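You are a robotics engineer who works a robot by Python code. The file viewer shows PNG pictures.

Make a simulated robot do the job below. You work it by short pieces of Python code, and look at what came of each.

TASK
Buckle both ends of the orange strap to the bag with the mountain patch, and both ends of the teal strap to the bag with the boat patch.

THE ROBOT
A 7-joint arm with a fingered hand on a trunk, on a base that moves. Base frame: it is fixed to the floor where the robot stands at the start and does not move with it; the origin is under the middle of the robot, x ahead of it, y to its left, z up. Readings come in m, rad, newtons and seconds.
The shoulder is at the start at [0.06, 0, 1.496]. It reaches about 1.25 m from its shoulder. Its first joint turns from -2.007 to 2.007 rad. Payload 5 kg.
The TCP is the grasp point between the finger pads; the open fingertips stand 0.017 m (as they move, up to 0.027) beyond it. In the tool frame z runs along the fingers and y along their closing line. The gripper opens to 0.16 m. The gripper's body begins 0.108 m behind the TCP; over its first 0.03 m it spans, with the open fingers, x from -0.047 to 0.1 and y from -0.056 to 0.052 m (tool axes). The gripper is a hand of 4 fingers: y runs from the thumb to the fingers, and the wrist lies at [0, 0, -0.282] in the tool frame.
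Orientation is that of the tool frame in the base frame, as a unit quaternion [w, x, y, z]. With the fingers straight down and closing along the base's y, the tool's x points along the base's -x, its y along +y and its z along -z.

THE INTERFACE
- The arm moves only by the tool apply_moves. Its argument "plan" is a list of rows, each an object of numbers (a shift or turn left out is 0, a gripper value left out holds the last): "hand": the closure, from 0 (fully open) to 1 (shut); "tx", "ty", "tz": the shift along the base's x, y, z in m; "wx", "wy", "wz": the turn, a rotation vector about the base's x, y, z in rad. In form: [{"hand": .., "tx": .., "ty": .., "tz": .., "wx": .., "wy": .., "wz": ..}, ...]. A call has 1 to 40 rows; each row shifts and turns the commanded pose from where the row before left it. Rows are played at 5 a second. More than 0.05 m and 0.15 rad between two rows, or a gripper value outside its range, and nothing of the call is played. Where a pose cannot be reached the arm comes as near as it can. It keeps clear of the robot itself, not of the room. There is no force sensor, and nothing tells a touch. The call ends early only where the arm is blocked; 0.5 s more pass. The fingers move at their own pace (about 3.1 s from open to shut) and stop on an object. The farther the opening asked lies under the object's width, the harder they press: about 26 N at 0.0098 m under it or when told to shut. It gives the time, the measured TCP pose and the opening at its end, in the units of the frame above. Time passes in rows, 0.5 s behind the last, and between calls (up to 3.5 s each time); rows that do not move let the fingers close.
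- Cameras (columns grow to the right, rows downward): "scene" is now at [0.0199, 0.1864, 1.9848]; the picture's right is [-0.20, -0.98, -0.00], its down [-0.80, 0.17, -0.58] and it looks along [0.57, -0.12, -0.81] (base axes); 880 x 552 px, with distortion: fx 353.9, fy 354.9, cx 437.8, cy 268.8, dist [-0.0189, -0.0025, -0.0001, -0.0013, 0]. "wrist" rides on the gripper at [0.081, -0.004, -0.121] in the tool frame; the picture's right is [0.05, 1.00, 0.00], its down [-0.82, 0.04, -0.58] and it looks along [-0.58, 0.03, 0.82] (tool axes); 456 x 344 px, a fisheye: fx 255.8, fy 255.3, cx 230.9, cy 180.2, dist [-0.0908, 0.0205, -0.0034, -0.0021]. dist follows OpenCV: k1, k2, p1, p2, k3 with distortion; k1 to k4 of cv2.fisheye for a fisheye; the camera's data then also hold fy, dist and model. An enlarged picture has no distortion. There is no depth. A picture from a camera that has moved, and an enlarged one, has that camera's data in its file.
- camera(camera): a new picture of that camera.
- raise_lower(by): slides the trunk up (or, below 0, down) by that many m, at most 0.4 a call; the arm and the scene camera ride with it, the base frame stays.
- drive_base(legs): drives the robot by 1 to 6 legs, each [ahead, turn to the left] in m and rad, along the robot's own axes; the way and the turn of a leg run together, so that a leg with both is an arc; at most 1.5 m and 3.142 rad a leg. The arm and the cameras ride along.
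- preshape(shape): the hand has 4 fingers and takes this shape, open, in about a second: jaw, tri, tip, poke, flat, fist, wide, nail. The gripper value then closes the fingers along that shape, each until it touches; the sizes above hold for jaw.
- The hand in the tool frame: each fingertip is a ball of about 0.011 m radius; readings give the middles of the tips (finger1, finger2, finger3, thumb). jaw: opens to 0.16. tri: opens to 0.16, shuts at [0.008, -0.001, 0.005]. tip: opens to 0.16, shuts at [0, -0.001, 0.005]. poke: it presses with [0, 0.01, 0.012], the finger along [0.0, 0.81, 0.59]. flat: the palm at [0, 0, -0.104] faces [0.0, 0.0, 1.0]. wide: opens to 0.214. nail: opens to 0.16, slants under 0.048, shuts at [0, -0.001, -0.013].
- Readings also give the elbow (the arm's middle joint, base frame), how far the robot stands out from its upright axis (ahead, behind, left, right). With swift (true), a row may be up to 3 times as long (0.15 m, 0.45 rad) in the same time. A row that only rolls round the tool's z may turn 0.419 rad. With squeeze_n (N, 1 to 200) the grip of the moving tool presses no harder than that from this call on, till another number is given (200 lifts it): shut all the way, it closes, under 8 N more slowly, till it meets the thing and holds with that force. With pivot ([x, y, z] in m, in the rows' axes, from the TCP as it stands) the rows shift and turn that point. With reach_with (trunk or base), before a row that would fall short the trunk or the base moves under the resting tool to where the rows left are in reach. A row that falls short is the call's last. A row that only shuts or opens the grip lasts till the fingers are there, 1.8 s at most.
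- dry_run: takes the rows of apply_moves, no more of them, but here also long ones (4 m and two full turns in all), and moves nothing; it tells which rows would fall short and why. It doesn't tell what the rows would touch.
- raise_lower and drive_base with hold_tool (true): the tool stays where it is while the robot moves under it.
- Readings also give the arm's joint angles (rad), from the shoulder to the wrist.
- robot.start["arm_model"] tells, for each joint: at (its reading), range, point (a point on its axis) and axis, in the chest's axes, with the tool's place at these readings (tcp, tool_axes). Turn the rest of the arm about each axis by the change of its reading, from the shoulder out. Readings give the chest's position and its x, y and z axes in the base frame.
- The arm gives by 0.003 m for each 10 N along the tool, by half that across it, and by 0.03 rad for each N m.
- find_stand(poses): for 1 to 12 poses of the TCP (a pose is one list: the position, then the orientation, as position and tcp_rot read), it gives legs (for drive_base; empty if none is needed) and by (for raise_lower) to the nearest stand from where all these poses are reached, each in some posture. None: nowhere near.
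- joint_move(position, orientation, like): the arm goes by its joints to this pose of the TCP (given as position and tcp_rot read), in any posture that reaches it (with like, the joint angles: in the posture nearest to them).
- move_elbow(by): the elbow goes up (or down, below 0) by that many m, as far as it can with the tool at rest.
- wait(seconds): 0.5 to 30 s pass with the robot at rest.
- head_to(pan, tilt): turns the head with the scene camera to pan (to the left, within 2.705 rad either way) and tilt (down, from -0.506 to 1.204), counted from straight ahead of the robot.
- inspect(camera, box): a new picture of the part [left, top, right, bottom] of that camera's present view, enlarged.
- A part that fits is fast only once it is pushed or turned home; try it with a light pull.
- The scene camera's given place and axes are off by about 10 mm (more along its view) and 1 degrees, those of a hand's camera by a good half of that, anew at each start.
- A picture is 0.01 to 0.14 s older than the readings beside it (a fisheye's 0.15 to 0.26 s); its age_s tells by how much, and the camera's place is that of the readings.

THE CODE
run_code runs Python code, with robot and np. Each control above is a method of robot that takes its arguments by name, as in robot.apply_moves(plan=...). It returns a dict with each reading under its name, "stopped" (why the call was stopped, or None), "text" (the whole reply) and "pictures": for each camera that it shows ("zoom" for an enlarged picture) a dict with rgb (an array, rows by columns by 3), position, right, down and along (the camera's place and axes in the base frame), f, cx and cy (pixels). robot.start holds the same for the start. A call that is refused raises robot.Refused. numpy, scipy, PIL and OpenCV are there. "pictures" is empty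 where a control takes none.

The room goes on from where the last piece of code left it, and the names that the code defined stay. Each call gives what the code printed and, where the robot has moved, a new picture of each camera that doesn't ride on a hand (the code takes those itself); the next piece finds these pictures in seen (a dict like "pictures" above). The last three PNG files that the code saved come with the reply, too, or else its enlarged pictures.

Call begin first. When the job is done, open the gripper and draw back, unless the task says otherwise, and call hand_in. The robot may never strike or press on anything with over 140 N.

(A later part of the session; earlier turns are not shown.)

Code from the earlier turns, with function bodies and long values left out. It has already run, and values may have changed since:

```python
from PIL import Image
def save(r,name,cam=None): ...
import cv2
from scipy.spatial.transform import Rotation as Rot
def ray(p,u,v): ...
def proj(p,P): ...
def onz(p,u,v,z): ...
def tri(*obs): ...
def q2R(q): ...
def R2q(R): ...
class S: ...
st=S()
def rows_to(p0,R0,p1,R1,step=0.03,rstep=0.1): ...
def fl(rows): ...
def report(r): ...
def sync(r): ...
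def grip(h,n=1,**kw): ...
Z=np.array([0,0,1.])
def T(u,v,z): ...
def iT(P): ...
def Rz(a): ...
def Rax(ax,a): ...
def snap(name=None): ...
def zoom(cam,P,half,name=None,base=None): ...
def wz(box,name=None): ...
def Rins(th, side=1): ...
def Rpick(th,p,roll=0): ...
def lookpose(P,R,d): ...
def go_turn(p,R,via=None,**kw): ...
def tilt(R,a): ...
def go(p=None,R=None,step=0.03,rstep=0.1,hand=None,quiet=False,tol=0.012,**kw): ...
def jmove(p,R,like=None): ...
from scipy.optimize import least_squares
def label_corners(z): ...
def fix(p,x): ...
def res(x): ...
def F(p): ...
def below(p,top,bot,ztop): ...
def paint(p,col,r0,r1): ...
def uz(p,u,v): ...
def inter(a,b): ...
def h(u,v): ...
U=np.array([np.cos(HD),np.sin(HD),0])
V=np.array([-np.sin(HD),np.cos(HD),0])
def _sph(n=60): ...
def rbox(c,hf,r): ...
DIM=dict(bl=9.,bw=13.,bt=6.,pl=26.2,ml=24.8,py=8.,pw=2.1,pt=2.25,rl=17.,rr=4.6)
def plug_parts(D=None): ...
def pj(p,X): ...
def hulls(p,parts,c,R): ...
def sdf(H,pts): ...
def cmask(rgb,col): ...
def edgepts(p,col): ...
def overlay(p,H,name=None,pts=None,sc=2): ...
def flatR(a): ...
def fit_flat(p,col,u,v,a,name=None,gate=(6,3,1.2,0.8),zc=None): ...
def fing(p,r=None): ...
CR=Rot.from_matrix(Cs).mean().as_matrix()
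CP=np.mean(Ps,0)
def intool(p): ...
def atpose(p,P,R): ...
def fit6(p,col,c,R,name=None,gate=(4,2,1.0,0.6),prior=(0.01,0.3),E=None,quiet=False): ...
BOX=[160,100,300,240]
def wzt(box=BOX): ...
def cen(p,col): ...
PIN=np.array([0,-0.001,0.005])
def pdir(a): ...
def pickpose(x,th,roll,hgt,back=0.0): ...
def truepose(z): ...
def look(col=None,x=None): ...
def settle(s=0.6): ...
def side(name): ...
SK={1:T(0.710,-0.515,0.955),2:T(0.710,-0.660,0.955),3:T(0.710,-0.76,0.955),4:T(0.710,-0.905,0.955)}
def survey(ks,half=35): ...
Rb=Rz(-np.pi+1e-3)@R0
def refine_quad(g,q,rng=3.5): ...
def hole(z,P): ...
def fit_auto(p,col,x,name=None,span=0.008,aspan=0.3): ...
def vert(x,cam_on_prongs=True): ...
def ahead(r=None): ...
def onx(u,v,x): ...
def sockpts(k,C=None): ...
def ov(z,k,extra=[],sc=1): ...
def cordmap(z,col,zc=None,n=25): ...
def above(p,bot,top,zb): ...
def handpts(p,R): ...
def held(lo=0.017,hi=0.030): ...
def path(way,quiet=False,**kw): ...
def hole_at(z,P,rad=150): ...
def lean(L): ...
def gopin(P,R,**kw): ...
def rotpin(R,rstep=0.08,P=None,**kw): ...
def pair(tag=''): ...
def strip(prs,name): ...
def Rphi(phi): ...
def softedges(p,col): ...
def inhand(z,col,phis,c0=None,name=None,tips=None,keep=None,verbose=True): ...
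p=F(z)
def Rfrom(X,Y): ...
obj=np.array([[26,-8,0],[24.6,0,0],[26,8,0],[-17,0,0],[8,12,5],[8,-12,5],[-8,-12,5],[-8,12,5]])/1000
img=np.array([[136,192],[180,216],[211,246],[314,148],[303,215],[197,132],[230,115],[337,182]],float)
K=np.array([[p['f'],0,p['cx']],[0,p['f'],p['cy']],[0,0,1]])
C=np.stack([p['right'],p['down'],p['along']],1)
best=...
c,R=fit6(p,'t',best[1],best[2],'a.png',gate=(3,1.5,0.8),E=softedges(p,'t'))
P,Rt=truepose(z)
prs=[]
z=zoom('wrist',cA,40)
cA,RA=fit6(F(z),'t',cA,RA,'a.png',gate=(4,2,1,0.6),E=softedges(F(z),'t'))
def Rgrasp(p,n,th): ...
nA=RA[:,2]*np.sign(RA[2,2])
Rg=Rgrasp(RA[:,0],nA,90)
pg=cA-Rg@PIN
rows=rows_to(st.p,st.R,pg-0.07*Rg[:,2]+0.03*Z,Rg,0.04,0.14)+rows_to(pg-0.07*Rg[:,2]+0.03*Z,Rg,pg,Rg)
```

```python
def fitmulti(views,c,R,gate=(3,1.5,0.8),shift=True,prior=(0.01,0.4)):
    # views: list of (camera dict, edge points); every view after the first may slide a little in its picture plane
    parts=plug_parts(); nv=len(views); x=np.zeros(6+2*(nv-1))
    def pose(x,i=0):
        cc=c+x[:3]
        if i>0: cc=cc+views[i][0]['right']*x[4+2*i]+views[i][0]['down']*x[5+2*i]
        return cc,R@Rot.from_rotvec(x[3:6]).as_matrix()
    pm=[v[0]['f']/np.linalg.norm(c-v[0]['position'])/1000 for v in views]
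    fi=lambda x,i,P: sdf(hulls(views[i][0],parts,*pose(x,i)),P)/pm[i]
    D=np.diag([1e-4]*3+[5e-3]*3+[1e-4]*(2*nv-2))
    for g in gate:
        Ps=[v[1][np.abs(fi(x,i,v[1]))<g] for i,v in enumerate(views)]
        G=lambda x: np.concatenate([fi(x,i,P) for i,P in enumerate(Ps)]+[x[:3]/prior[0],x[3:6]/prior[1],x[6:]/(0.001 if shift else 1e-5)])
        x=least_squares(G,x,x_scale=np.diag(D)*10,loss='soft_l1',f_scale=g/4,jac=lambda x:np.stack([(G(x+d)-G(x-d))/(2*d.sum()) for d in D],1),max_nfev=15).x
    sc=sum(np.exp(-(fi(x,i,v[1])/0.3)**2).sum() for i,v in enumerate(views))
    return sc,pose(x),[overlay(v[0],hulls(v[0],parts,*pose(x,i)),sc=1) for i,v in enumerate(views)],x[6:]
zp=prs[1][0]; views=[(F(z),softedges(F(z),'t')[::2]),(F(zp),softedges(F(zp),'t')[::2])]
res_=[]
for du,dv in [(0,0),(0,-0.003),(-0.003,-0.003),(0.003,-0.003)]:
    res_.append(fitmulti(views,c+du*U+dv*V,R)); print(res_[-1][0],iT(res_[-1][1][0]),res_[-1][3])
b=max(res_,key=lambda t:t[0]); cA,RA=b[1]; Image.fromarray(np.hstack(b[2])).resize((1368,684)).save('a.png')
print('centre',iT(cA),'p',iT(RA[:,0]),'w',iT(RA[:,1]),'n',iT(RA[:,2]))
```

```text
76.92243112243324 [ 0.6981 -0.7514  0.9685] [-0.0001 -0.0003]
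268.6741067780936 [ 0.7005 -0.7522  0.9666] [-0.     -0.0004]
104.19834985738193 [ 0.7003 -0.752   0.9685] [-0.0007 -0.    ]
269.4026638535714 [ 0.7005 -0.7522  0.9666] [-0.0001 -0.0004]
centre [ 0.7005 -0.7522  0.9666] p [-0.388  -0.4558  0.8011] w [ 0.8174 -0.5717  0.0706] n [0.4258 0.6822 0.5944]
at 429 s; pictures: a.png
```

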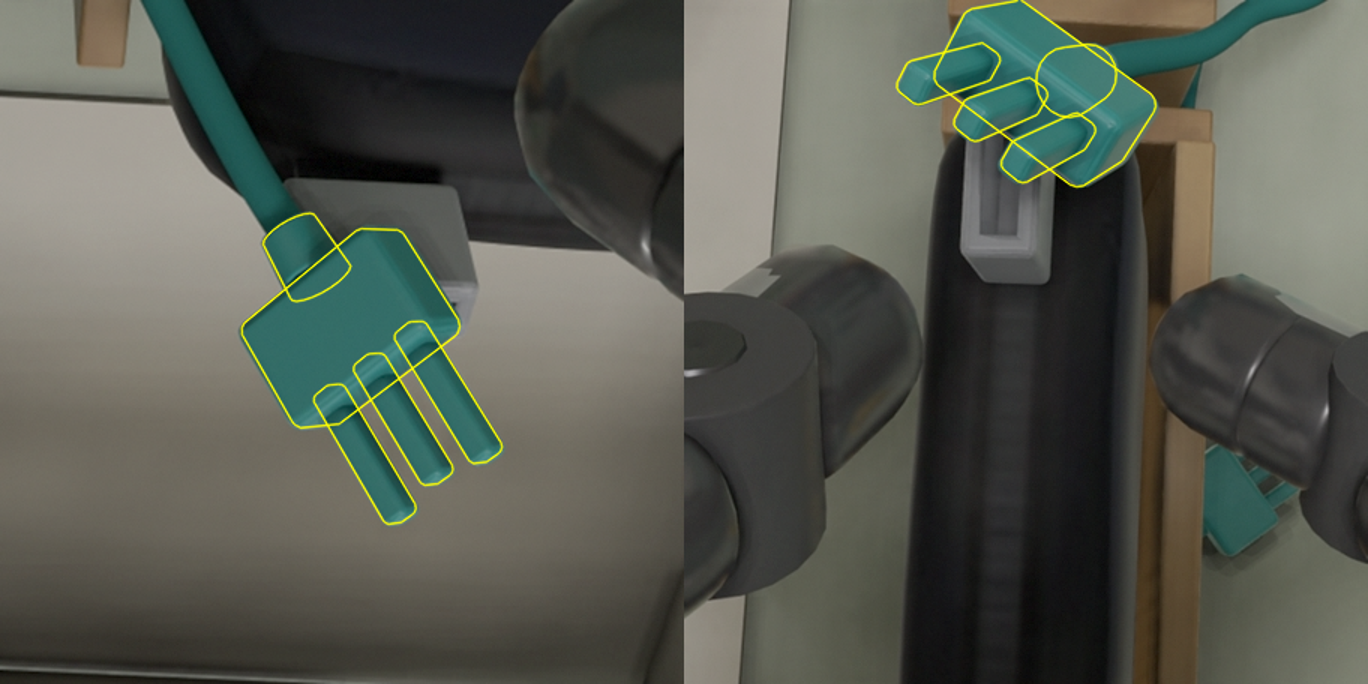

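```python
nA=RA[:,2]*np.sign(RA[2,2]); Rg=Rgrasp(RA[:,0],nA,95)
pg=cA-Rg@PIN; handpts(pg,Rg)
pre=pg-0.06*Rg[:,2]+0.02*Z
rows=rows_to(st.p,st.R,pre+0.04*Z,Rg,0.04,0.14)+rows_to(pre+0.04*Z,Rg,pre,Rg)+rows_to(pre,Rg,pg,Rg)
print(robot.dry_run(plan=fl(rows))['text'])
```

```text
thumbK [ 0.7723 -0.7513  1.008 ]
  thumbD [ 0.7414 -0.7598  0.9846]
  thumbT [ 0.7238 -0.7676  0.9693]
  fingT [ 0.6773 -0.7369  0.964 ]
  idle1 [ 0.5926 -0.6828  0.9934]
  idle3 [ 0.6181 -0.652   0.9486]
  idle3g [ 0.6348 -0.6819  0.9375]
  cam [ 0.7123 -0.7147  1.1198]
  palmT [ 0.7943 -0.7037  1.0533]
  wrist [ 0.8117 -0.568   1.1565]
would fall short: row 17, 18, 19, 20, 21, 22 (row 17: the arm would meet the robot's body; short by 0.002 m and 0.052 rad; another posture of the arm reaches the last pose; with reach_with the robot looks for a place from which the rows are in reach)
fingertips at the last pose, as now bent (base frame): [[0.729, -0.535, 0.993], [0.801, -0.561, 0.962], [0.751, -0.505, 0.946], [0.896, -0.598, 0.971]]
at 429 s; pictures: scene
```

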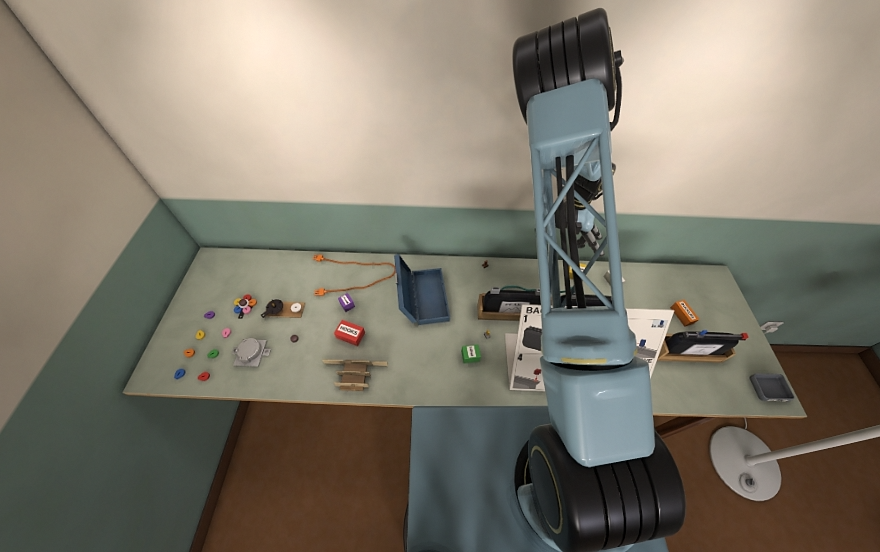

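```python
AM=robot.start['arm_model']; AT=np.array(AM['at']); APT=np.array(AM['point']); AAX=np.array(AM['axis']); AAX/=np.linalg.norm(AAX,axis=1)[:,None]; RNG=np.array(AM['range'])
def fk(q,r=None,full=False):
    r=r or st.last; Rr=np.array(r['chest axes']).T; t=np.array(r['chest position']); pts=[]
    for i in range(7):
        pts.append(Rr@APT[i]+t)
        Ri=Rot.from_rotvec(AAX[i]*(q[i]-AT[i])).as_matrix(); t=t+Rr@(APT[i]-Ri@APT[i]); Rr=Rr@Ri
    P=Rr@np.array(AM['tcp'])+t; Rt=Rr@np.array(AM['tool_axes']).T
    return (P,Rt,pts) if full else (P,Rt)
P,Rt=fk(st.last['joint angles']); print(P-st.p,Rot.from_matrix(Rt@st.R.T).as_rotvec())
def ik(p,R,q3,q0):
    def f(x):
        q=np.r_[x[:2],q3,x[2:]]; P,Rt=fk(q); return np.r_[(P-p)*3,Rot.from_matrix(Rt@R.T).as_rotvec()]
    s=least_squares(f,np.r_[q0[:2],q0[3:]]); return np.r_[s.x[:2],q3,s.x[2:]],np.abs(s.fun).max()
q0=np.array(st.last['joint angles'])
poses=dict(grasp=(pg,Rg),flat90=(SK[3]+0.01*Z,Rpick(np.pi/2,-V)),flat60=(SK[3]+0.01*Z,Rpick(np.radians(60),-V)),flat30=(SK[3]+0.01*Z,Rpick(np.radians(30),-V)),ins=(SK[3]+0.03*Z,Rins(np.radians(30))))
for n,(p_,R_) in poses.items():
    for q3 in (-0.9,-0.5,0,0.5):
        q,e=ik(p_,R_,q3,[0,1.1,q3,1.6,0.5,1.0,2.5 if n!='ins' else 1.0]); print(n,np.round(q,2),round(e,4),'elbow',iT(fk(q,full=True)[2][3]))
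```

```text
[-0.0004  0.001  -0.0018] [-0.0006 -0.0005 -0.004 ]
grasp [-0.56  1.46 -0.9   1.65  0.36  0.84  3.57] 0.0 elbow [ 0.5786 -0.2877  1.4414]
grasp [-0.29  1.24 -0.5   1.65 -0.29  0.83  4.06] 0.0 elbow [ 0.6104 -0.4014  1.5384]
grasp [ 0.08  1.15  0.    1.65 -0.87  1.04  4.46] 0.0 elbow [ 0.6174 -0.5586  1.5764]
grasp [ 0.45  1.24  0.5   1.65 -1.27  1.38  4.66] 0.0 elbow [ 0.5952 -0.7144  1.5385]
flat90 [-0.28  1.23 -0.9   1.94  1.44  0.84  1.69] 0.0 elbow [ 0.611  -0.4202  1.5541]
flat90 [ 0.01  1.01 -0.5   1.94  1.05  0.49  1.88] 0.0 elbow [ 0.5864 -0.5486  1.6486]
flat90 [0.42 0.92 0.   1.94 0.   0.28 2.75] 0.0 elbow [ 0.5358 -0.6959  1.6817]
flat90 [ 0.82  1.01  0.5   1.94 -1.05  0.49  3.63] 0.0 elbow [ 0.4685 -0.8364  1.6487]
flat60 [-0.56  1.31 -0.9   2.    1.26  0.37  2.09] 0.0 elbow [ 0.5694 -0.2911  1.5151]
flat60 [-0.25  1.06 -0.5   2.01 -0.58  0.17  3.73] 0.0 elbow [ 0.5872 -0.4321  1.6232]
flat60 [ 0.18  0.97  0.    2.   -1.43  0.52  4.37] 0.0 elbow [ 0.575  -0.6014  1.6606]
flat60 [ 0.61  1.06  0.5   2.   -1.67  0.92  4.39] 0.0 elbow [ 0.5361 -0.7667  1.6233]
flat30 [-0.78  1.56 -0.9   1.91  0.05  0.35  3.56] 0.0 elbow [ 0.5117 -0.1959  1.3906]
flat30 [-0.45  1.28 -0.5   1.91  2.07 -0.6   1.32] 0.0 elbow [ 0.5877 -0.3283  1.5198]
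flat30 [-0.01  1.17  0.    1.91 -1.5   1.05  4.64] 0.0 elbow [ 0.6206 -0.5189  1.5675]
flat30 [ 0.44  1.28  0.5   1.91 -1.79  1.51  4.6 ] 0.0 elbow [ 0.6011 -0.7113  1.52  ]
ins [-0.23  1.34 -0.9   1.55  0.77  1.22  0.71] 0.0 elbow [ 0.6288 -0.4422  1.4996]
ins [ 0.01  1.15 -0.5   1.55  0.34  1.06  1.  ] 0.0 elbow [ 0.6164 -0.545   1.5806]
ins [ 0.34  1.08  0.    1.55 -0.18  1.03  1.39] 0.0 elbow [ 0.5814 -0.678   1.6124]
ins [ 0.68  1.15  0.5   1.55 -0.67  1.17  1.74] 0.0 elbow [ 0.5314 -0.8061  1.5807]
at 429 s; pictures: none, as the robot has not moved
```

```python
go(T(0.62,-0.62,1.28),Rb,step=0.04)
Rf=Rpick(np.radians(50),-V); pf=T(0.60,-0.72,1.28)
q,e=ik(pf,Rf,0.3,[0.2,0.8,0.3,1.9,1.6,-0.8,1.4]); print(np.round(q,2),e)
jmove(pf,Rf,like=q); print(st.last['text'])
def dry(way):
    rows=[];p0,Rr=st.p,st.R
    for p1,R1 in way:
        rows+=rows_to(p0,Rr,p1,R1,0.3,0.8); p0,Rr=np.array(p1,float),R1
    r=robot.dry_run(plan=fl(rows)); print(len(rows),r['text']); return r
dry([(pre+0.04*Z,Rg),(pg,Rg),(SK[3]+0.03*Z,Rpick(np.radians(85),-V)),poses['flat60'],poses['flat30'],(SK[3]+0.05*Z,Rpick(np.radians(30),-V))])
```

```text
t 430.9 pos [ 0.7417 -0.4714  1.2791] err mm [ 0.4 -3.1 -0.9] rot err [-0.001 -0.006 -0.005] w 0.0787 q [-0.58  0.35 -0.9   2.22  0.41  0.73  1.  ] 
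[ 0.31  0.32  0.3   2.32  2.03 -0.92  0.91] 6.211025027624828e-10
t 435.9 pos [ 0.743  -0.57    1.2796] err mm [-0.8  0.2 -0.4] rot err [-0.    -0.002  0.   ] w 0.0792 q [ 0.28  0.32  0.28  2.32  2.03 -0.91  0.91] 
time: 435.9
position: [0.743, -0.57, 1.2796]
tcp_rot: [0.213, 0.734, -0.587, 0.268]
gripper_width: 0.0792
shape: tip
fingertips: [[0.0296, 0.1241, -0.0151], [-0.0001, 0.0498, 0.0067], [-0.0302, 0.1188, -0.0094], [-0.0005, -0.0521, 0.0034]]
joint angles: [0.283, 0.323, 0.279, 2.32, 2.032, -0.911, 0.906]
elbow: [0.4569, -0.4888, 1.8731]
trunk travel left (down, up): [-0.77, 0.22]
robot x, y, heading: [0.1987, -0.5041, 0.251]
stands out: [0.606, 0.31, 0.35, 0.35]
chest position: [0.1999, -0.5058, 1.4144]
chest axes: [[0.9684, 0.2492, 0.0], [-0.2492, 0.9684, -0.0002], [-0.0001, 0.0002, 1.0]]
head pan, tilt: [0.0, 0.949]
7 every row is in reach
fingertips at the last pose, as now bent (base frame): [[0.723, -0.618, 1.043], [0.796, -0.606, 1.006], [0.722, -0.592, 0.989], [0.895, -0.581, 1.007]]
at 436 s; pictures: scene
```

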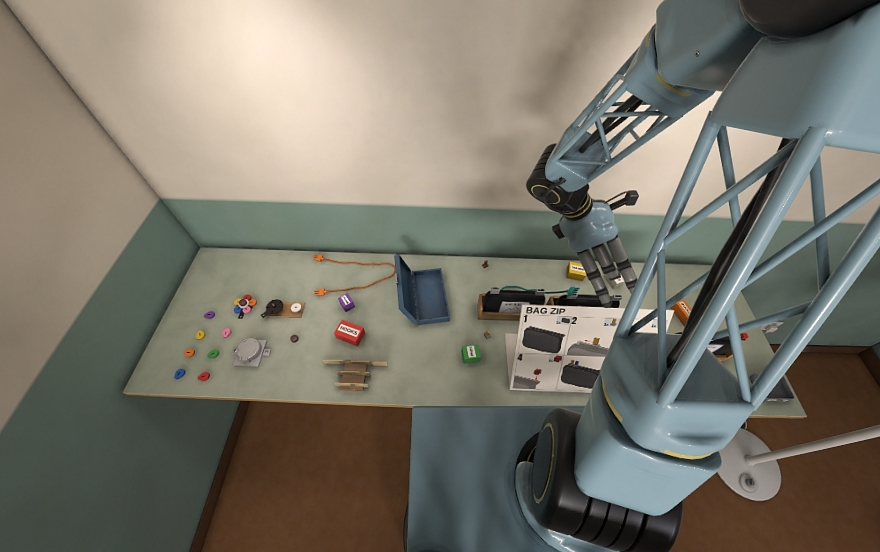

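```python
grip(0.73,1)
go(pre+0.08*Z,Rg,step=0.04); go(pre,Rg,step=0.02); settle()
z=zoom('wrist',cA,45); 
sc_,(cA,RA),ims,_=fitmulti([(F(z),softedges(F(z),'t')[::2])],cA,RA,prior=(0.003,0.1)); print(sc_,iT(cA),iT(RA[:,0]),iT(RA[:,1]))
Image.fromarray(ims[0]).resize((912,912)).save('a.png'); zoom('scene',cA,60,'b.png')
dry([(pg,Rg),(SK[3]+0.03*Z,Rpick(np.radians(85),-V)),poses['flat60'],poses['flat30'],(SK[3]+0.05*Z,Rpick(np.radians(30),-V)),(SK[3]+0.05*Z,Rins(np.radians(30))),(SK[3]+0.01*Z,Rins(np.radians(30)))])
```

```text
grip 0.73 w 0.0443 tips [[0.03, 0.122, -0.0114], [0.0008, 0.032, 0.0064], [-0.03, 0.1235, -0.014], [-0.0003, -0.0346, 0.0037]] None
t 439.4 pos [ 0.861  -0.5323  1.11  ] err mm [-2.6  0.7  0.4] rot err [-0.005  0.009 -0.001] w 0.0446 q [ 0.14  0.95  0.17  1.69  2.27 -1.27  1.27] 
t 440.6 pos [ 0.8639 -0.5335  1.031 ] err mm [ 0.3 -0.5  1.4] rot err [-0.004  0.005  0.002] w 0.0446 q [ 0.13  1.08  0.15  1.64  2.24 -1.21  1.33] 
202.31256225610736 [ 0.7005 -0.7545  0.9668] [-0.3998 -0.4771  0.7826] [ 0.8097 -0.5841  0.0576]
10 every row is in reach
fingertips at the last pose, as now bent (base frame): [[0.903, -0.703, 0.968], [0.848, -0.622, 0.965], [0.852, -0.714, 0.997], [0.834, -0.556, 0.966]]
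at 441 s; pictures: scene, a.png, b.png
```

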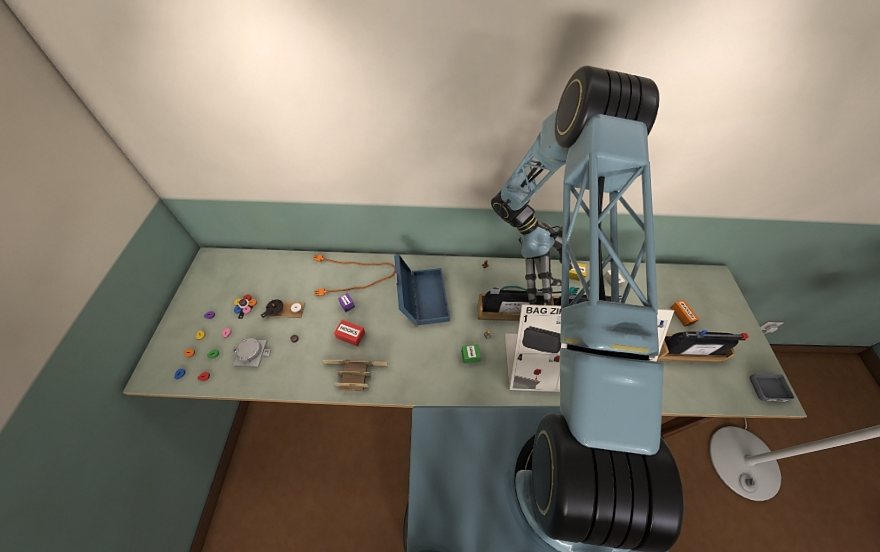

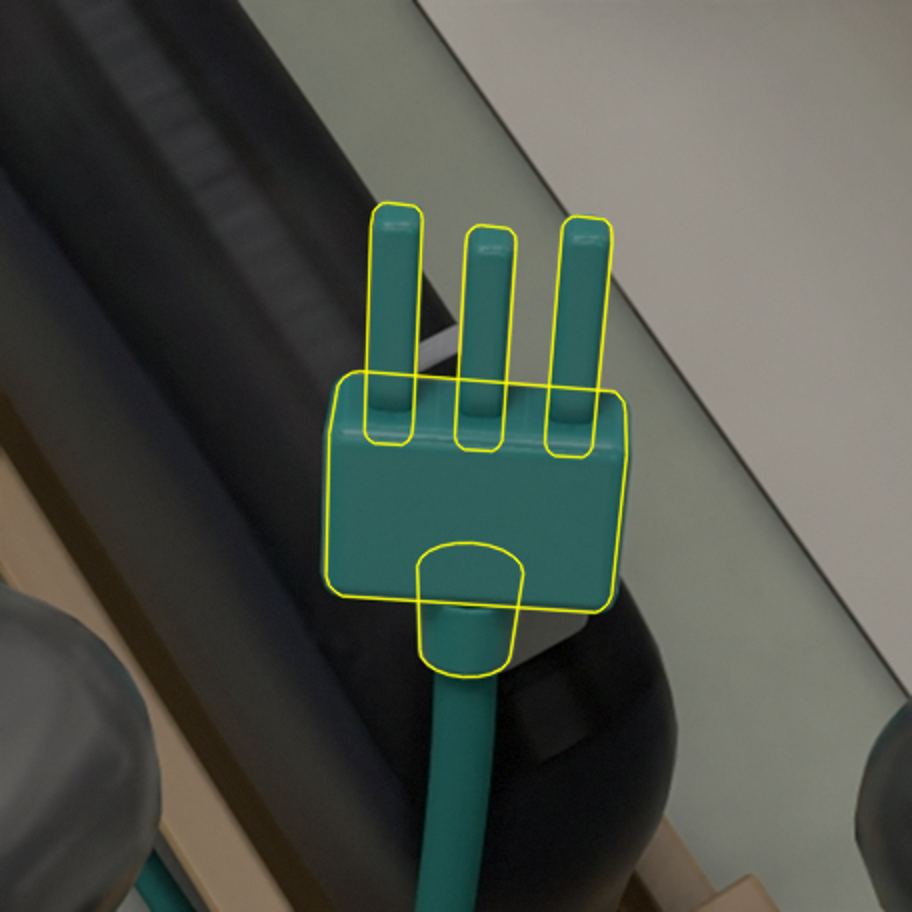

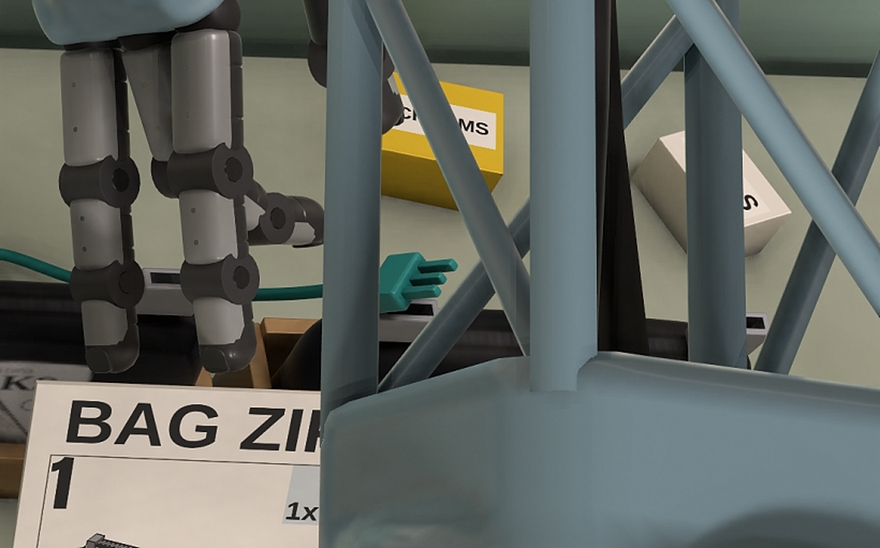

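```python
pg=cA-Rg@PIN
go(pg-0.012*Rg[:,2],Rg,step=0.012); settle()
z=look(); c_,R_,im1=inhand(z,'t',[95],c0=PIN+[0,0,0.012]); print(pj(intool(z),PIN[None]))
go(st.p+st.R@(c_-PIN),step=0.004); settle()
z=look(); c_,R_,im2=inhand(z,'t',[95],c0=PIN)
Image.fromarray(np.hstack([im1,im2])).resize((1368,684)).save('a.png'); zoom('scene',cA,60,'b.png')
```

```text
t 442.7 pos [ 0.8534 -0.569   0.9795] err mm [0.8 0.3 1.5] rot err [-0.002  0.004  0.002] w 0.0446 q [ 0.16  1.15  0.12  1.64  2.18 -1.13  1.36] 
  pinch by cam [ 0.704  -0.7472  0.9755] cmd [ 0.7051 -0.7469  0.9747] rot [-0.002  0.005  0.003]
score 100/818 centre mm [-0.1 -1.3 19.3] phi 90.5 pinch in plug mm [  0.2  -0.6 -14.3] Y axis [-0.114  0.992  0.06 ]
[[236.9979 242.7843]]
t 444.6 pos [ 0.8495 -0.58    0.9693] err mm [ 0.1 -0.5  0.8] rot err [-0.002  0.004  0.002] w 0.0446 q [ 0.17  1.16  0.11  1.64  2.17 -1.11  1.37] 
  pinch by cam [ 0.6999 -0.7543  0.9657] cmd [ 0.6999 -0.7561  0.9652] rot [-0.002  0.004  0.001]
score 271/722 centre mm [-1.  -2.5  5.8] phi 92.0 pinch in plug mm [ 1.   1.5 -0.7] Y axis [-0.002  1.    -0.017]
at 445 s; pictures: scene, a.png, b.png
```

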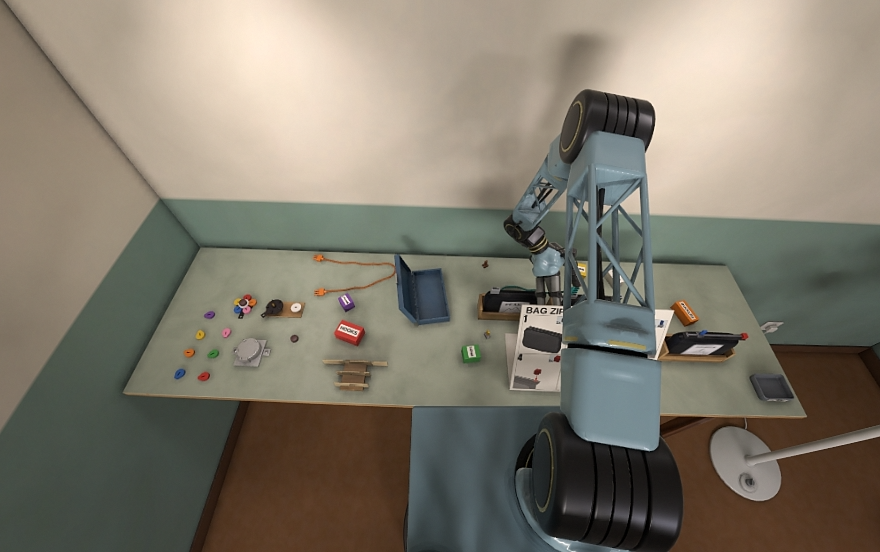

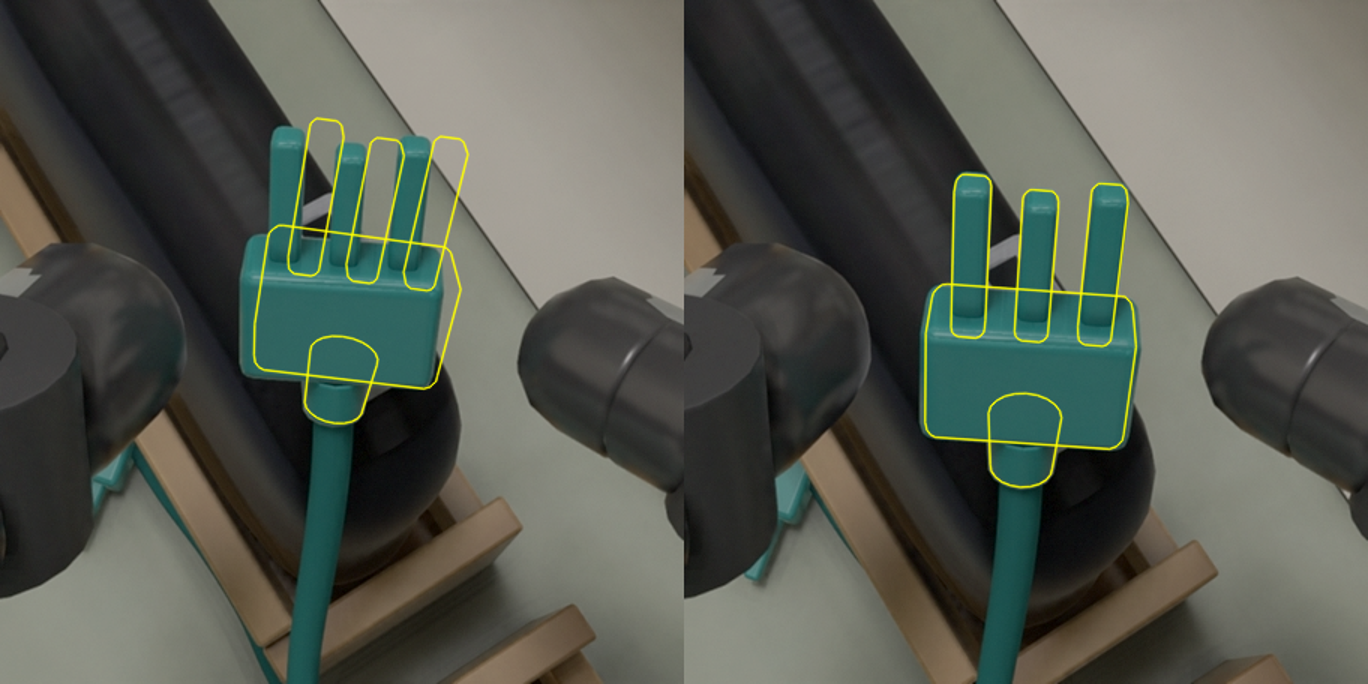

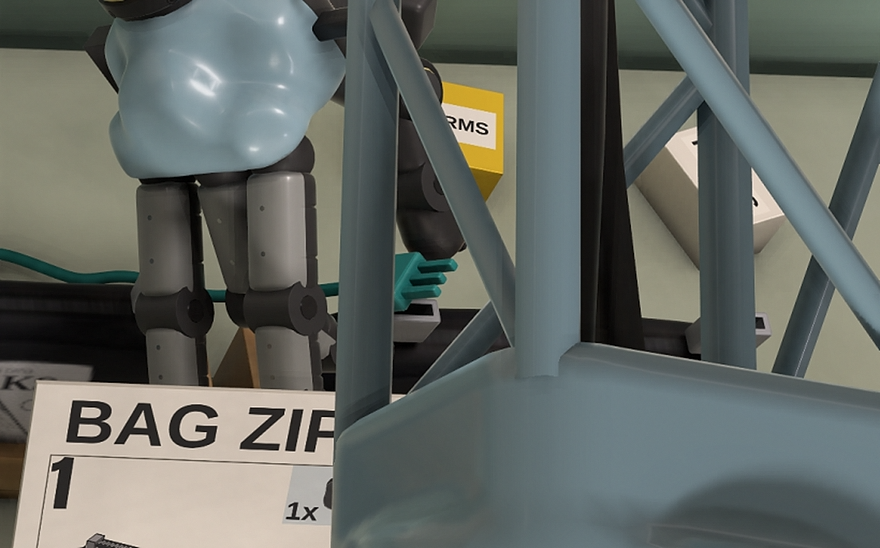

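```python
PIN=np.array([0.0007,-0.001,0.005])
go(st.p+st.R@np.array([-0.0014,-0.0010,0.0]),step=0.002,quiet=True)
grip(1.0,3,squeeze_n=12); settle(0.5); held()
z=look(); c_,R_,im1=inhand(z,'t',[92],c0=PIN)
go(st.p+0.025*Z,step=0.008); held()
rotpin(Rpick(np.radians(82),-V),P=T(0.696,-0.735,0.9595+0.045),rstep=0.1); settle(); held()
z=look(); c_,R_,im2=inhand(z,'t',[92,80],c0=PIN)
zs_=zoom('wrist',SK[3],40); q=hole_at(zs_,SK[3])
if q is not None: print('hole',np.array([iT(onz(F(zs_),u,v,SK[3][2])) for u,v in q]).mean(0))
Image.fromarray(np.hstack([im1,im2,ov(zs_,3)])).save('a.png'); wa=snap('b.png')
```

```text
grip 1.0 w 0.0247 tips [[0.0306, 0.1116, -0.0043], [0.0, 0.0208, 0.0063], [-0.0301, 0.1116, -0.0039], [-0.0001, -0.0244, 0.0026]] None
  pinch by cam [ 0.7009 -0.7561  0.9652] cmd [ 0.701  -0.7563  0.9648] rot [-0.002  0.006  0.002]
score 275/628 centre mm [ 0.2 -1.2  5.2] phi 91.6 pinch in plug mm [ 0.5  0.2 -0.1] Y axis [-0.008  1.    -0.015]
t 449.2 pos [ 0.8505 -0.5791  0.9925] err mm [-0.3 -0.  -0. ] rot err [-0.002  0.002  0.005] w 0.0245 q [ 0.17  1.12  0.12  1.66  2.18 -1.12  1.36] 
t 452.2 pos [ 0.8393 -0.5629  1.0102] err mm [-0.2 -0.3  0.8] rot err [-0.     0.004 -0.005] w 0.0245 q [ 0.64  0.89  0.4   2.01  2.03 -0.5   0.7 ] 
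  pinch by cam [ 0.6945 -0.7354  1.0038] cmd [ 0.696  -0.735   1.0045] rot [-0.004  0.003 -0.004]
score 252/686 centre mm [-0.1 -1.2  5. ] phi 95.3 pinch in plug mm [0.8 0.2 0.1] Y axis [-0.018  1.    -0.003]
hole [ 0.6964 -0.7622  0.9595]
at 453 s; pictures: scene, a.png, b.png
```

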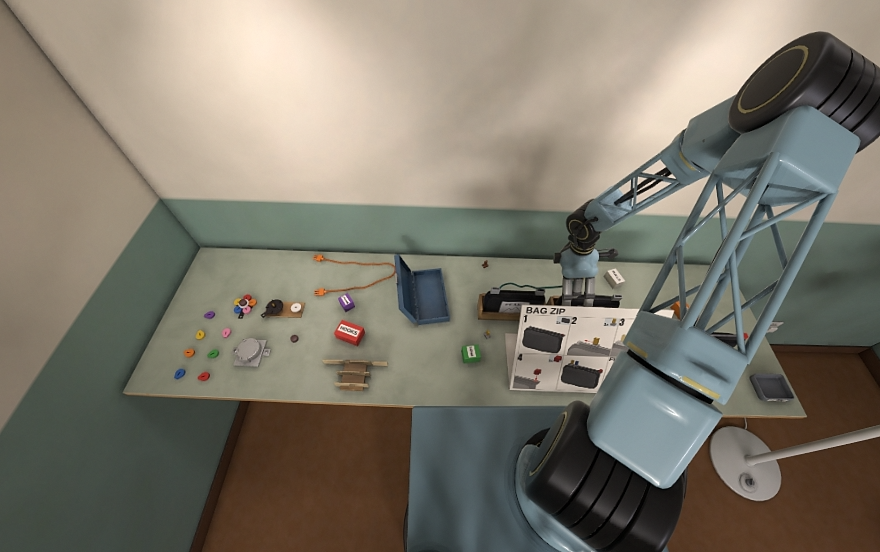

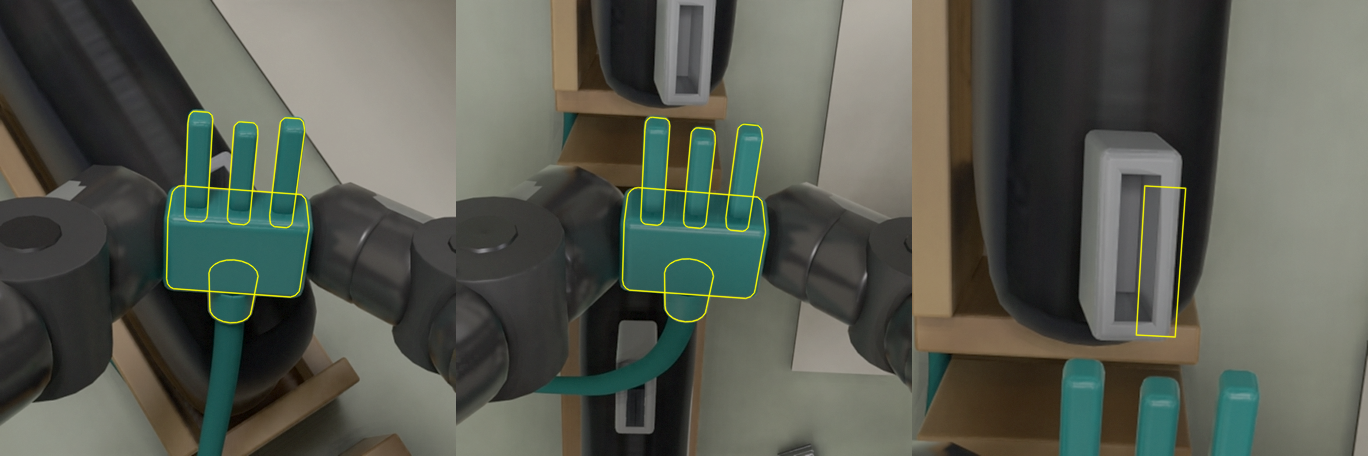

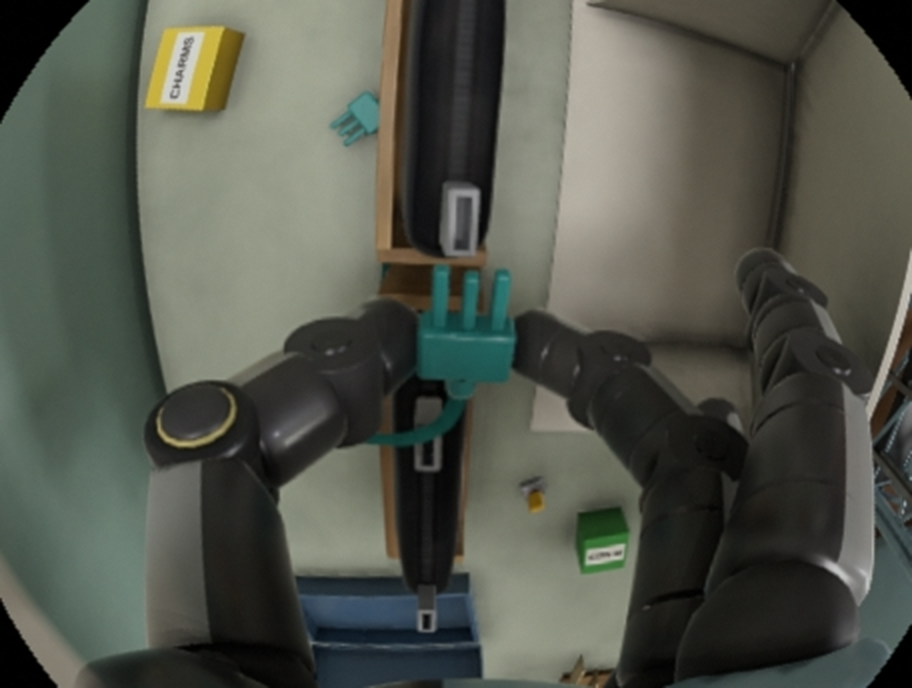

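```python
SK[3]=T(0.6964,-0.7622,0.9595); uu=0.6979; vs=-0.7652
ims=[]
def chk(phis,col='t'):
    z=look(); held(); c_,R_,im=inhand(z,col,phis,c0=PIN); ims.append(im); X=R_[:,0]; return c_,R_,np.degrees(np.arctan2(X[0],X[2]))
try:
    gopin(T(uu,vs,0.9595+0.014),st.R,step=0.012); settle(0.5); c_,R_,ph=chk([95])
    gopin(T(uu,vs,0.9595+0.007),st.R,step=0.002,squeeze_n=5); settle(0.5); c_,R_,ph=chk([ph])
    gopin(T(uu,vs,0.9595+0.004),st.R,step=0.001); settle(0.5); c_,R_,ph=chk([ph,82])
    rotpin(Rpick(np.radians(65),-V),rstep=0.05); settle(0.5); c_,R_,ph=chk([ph,70])
finally:
    Image.fromarray(np.hstack(ims)).save('a.png'); zoom('scene',SK[3],50,'b.png')
```

```text
t 454.3 pos [ 0.8467 -0.594   0.9775] err mm [-1.3 -2.4 -0.9] rot err [ 0.    -0.001  0.005] w 0.0245 q [ 0.66  0.95  0.36  1.97  1.98 -0.46  0.68] 
  pinch by cam [ 0.6958 -0.765   0.9719] cmd [ 0.6979 -0.7652  0.9735] rot [-0.001  0.001 -0.   ]
score 315/756 centre mm [ 0.2 -1.3  4.8] phi 95.3 pinch in plug mm [0.5 0.2 0.3] Y axis [-0.018  1.    -0.006]
t 456.7 pos [ 0.8472 -0.5922  0.9713] err mm [-0.8 -0.6 -0.1] rot err [-0.     0.001  0.002] w 0.0243 q [ 0.65  0.96  0.35  1.96  1.98 -0.46  0.69] 
  pinch by cam [ 0.6974 -0.7651  0.9659] cmd [ 0.6979 -0.7652  0.9665] rot [-0.    -0.001  0.001]
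score 300/794 centre mm [ 0.  -1.   5.3] phi 97.3 pinch in plug mm [ 0.7 -0.  -0.3] Y axis [-0.022  1.     0.004]
t 458.1 pos [ 0.8484 -0.5916  0.9697] err mm [0.4 0.  1.3] rot err [-0.     0.001 -0.   ] w 0.0243 q [ 0.65  0.96  0.35  1.96  1.97 -0.45  0.69] 
  pinch by cam [ 0.6977 -0.7649  0.9629] cmd [ 0.6979 -0.7652  0.9635] rot [-0.001 -0.001  0.001]
score 300/789 centre mm [-0.  -1.   5.3] phi 97.6 pinch in plug mm [ 0.7 -0.  -0.3] Y axis [-0.023  1.     0.004]
t 460.4 pos [ 0.8474 -0.5925  0.9685] err mm [-0.3 -2.2  0.8] rot err [ 0.005  0.002 -0.   ] w 0.0243 q [ 0.33  0.96  0.13  1.99  1.71 -0.53  1.14] 
  pinch by cam [ 0.6967 -0.7655  0.9634] cmd [ 0.6979 -0.7652  0.9635] rot [0.002 0.002 0.003]
score 335/924 centre mm [ 0.3 -1.   5.4] phi 93.4 pinch in plug mm [ 0.4 -0.1 -0.4] Y axis [-0.017  1.     0.012]
at 461 s; pictures: scene, a.png, b.png
```

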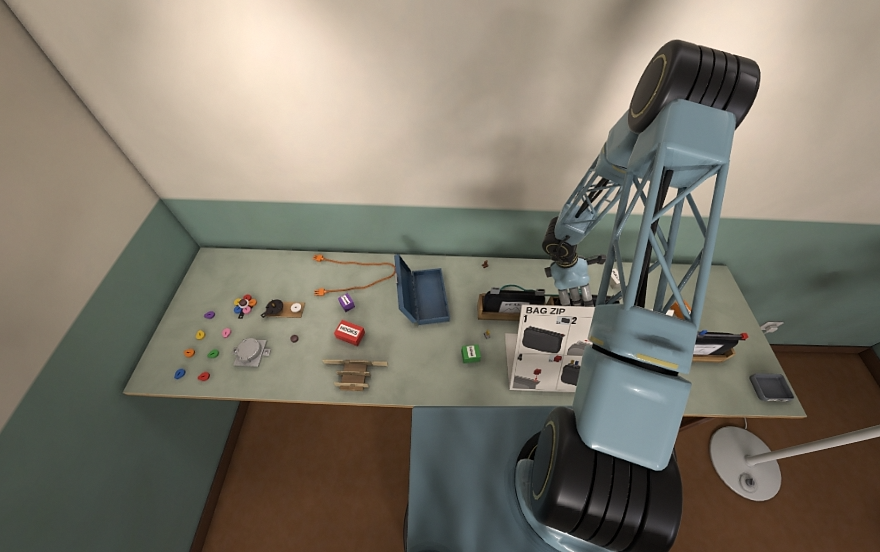

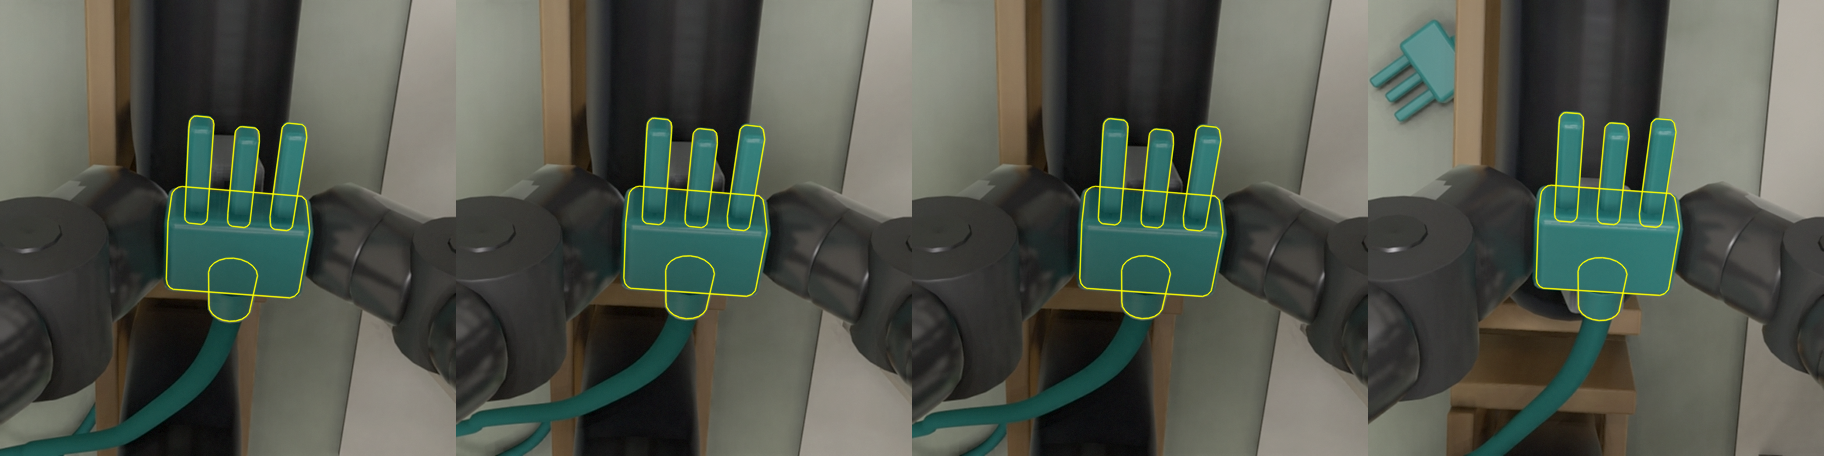

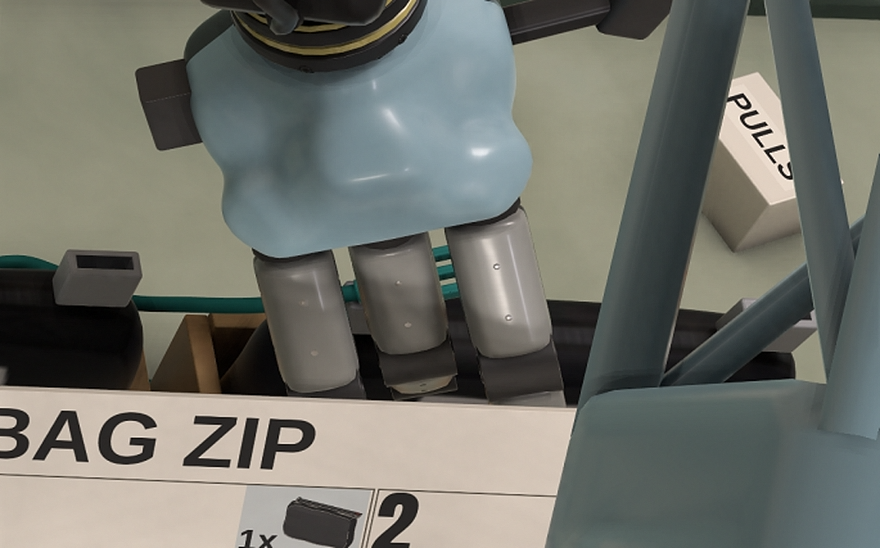

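```python
W=np.array([iT(onz(F(zs_),u,v,0.9595)) for u,v in q]); print('hole length',np.linalg.norm((W[2]+W[3]-W[0]-W[1])/2),'cam z',F(zs_)['position'][2])
ims=[]
try:
    for zz in (0.9615,0.9595,0.958):
        gopin(T(uu,vs,zz),st.R,step=0.001); settle(0.8); c_,R_,ph=chk([ph,ph-10])
finally:
    Image.fromarray(np.hstack(ims)).save('a.png'); wa=snap('b.png')
```

```text
hole length 0.019919552820070536 cam z 1.1380936984448302
t 461.5 pos [ 0.8473 -0.5916  0.9669] err mm [-0.4 -1.3  1.2] rot err [0.002 0.002 0.002] w 0.0243 q [ 0.33  0.96  0.12  1.99  1.71 -0.53  1.14] 
  pinch by cam [ 0.6962 -0.7651  0.9621] cmd [ 0.6979 -0.7652  0.9615] rot [0.005 0.003 0.003]
score 353/930 centre mm [ 0.8 -0.9  5.2] phi 89.8 pinch in plug mm [-0.1 -0.1 -0.2] Y axis [-0.018  1.     0.011]
t 463.1 pos [ 0.8468 -0.5907  0.9646] err mm [-0.9 -0.4  0.9] rot err [0.003 0.001 0.003] w 0.0243 q [ 0.33  0.97  0.12  1.99  1.71 -0.53  1.15] 
  pinch by cam [ 0.6967 -0.763   0.9607] cmd [ 0.6979 -0.7652  0.9595] rot [0.004 0.001 0.001]
score 360/943 centre mm [ 1.3 -0.4  4.8] phi 87.0 pinch in plug mm [-0.6 -0.6  0.3] Y axis [-0.044  0.997  0.056]
t 464.6 pos [ 0.8479 -0.5906  0.9641] err mm [ 0.2 -0.3  1.9] rot err [0.002 0.002 0.002] w 0.0243 q [ 0.33  0.97  0.12  1.99  1.7  -0.53  1.15] 
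  pinch by cam [ 0.697  -0.7644  0.9606] cmd [ 0.6979 -0.7652  0.958 ] rot [0.004 0.003 0.003]
score 133/945 centre mm [ 2.8 -1.8  2.8] phi 80.4 pinch in plug mm [-1.7  0.7  2.6] Y axis [ 0.05   0.998 -0.025]
at 465 s; pictures: scene, a.png, b.png
```

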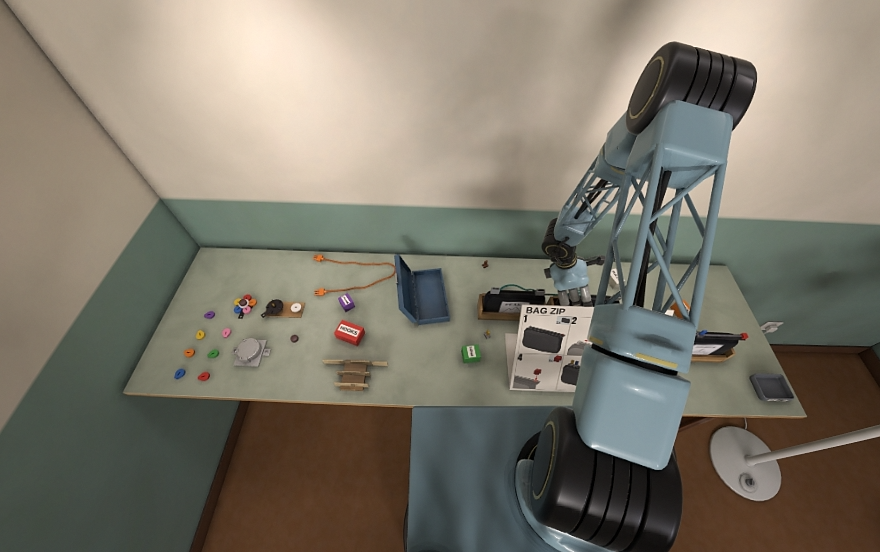

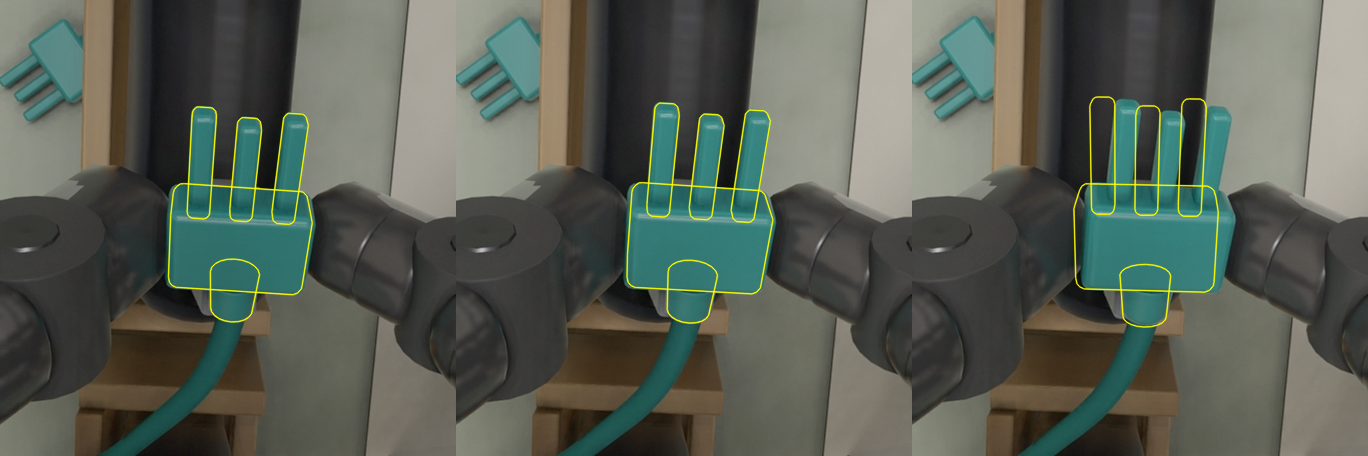

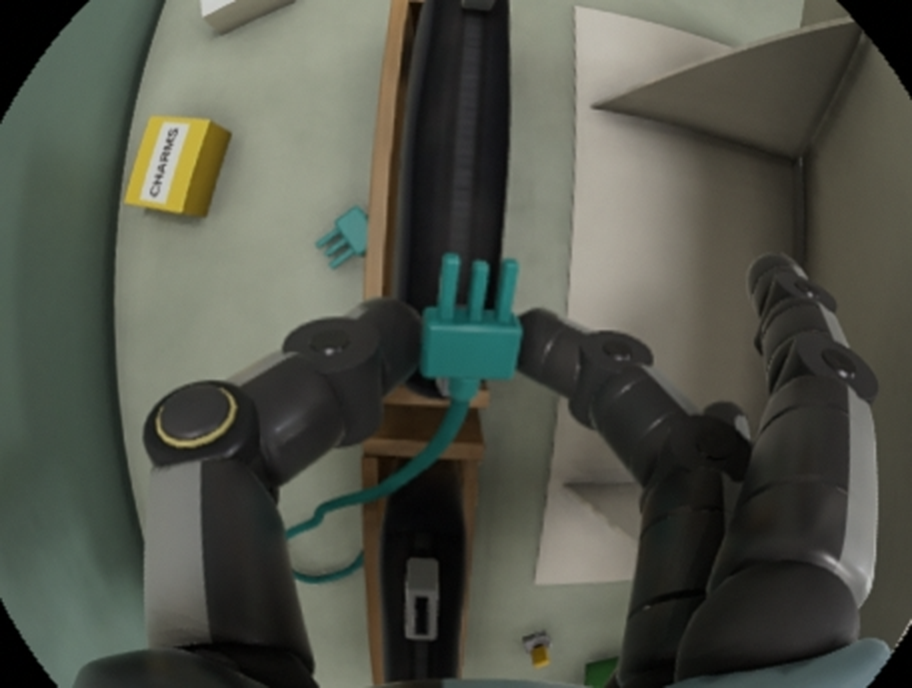

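```python
import inspect as _i
print(DIM, BOX, CP, CR)
z=wzt(); s=zoom('scene',st.p,50)
Image.fromarray(z['rgb']).resize((912,688),Image.BICUBIC).save('a.png'); Image.fromarray(s['rgb']).save('b.png')
p=snap('c.png')
```

```text
{'bl': 9.0, 'bw': 13.0, 'bt': 6.0, 'pl': 26.2, 'ml': 24.8, 'py': 8.0, 'pw': 2.1, 'pt': 2.25, 'rl': 17.0, 'rr': 4.6} [160, 100, 300, 240] [ 0.0825 -0.0062 -0.119 ] [[ 0.0592 -0.8155 -0.5757]
 [ 0.9982  0.0523  0.0286]
 [ 0.0068 -0.5764  0.8172]]
at 465 s; pictures: a.png, b.png, c.png
```

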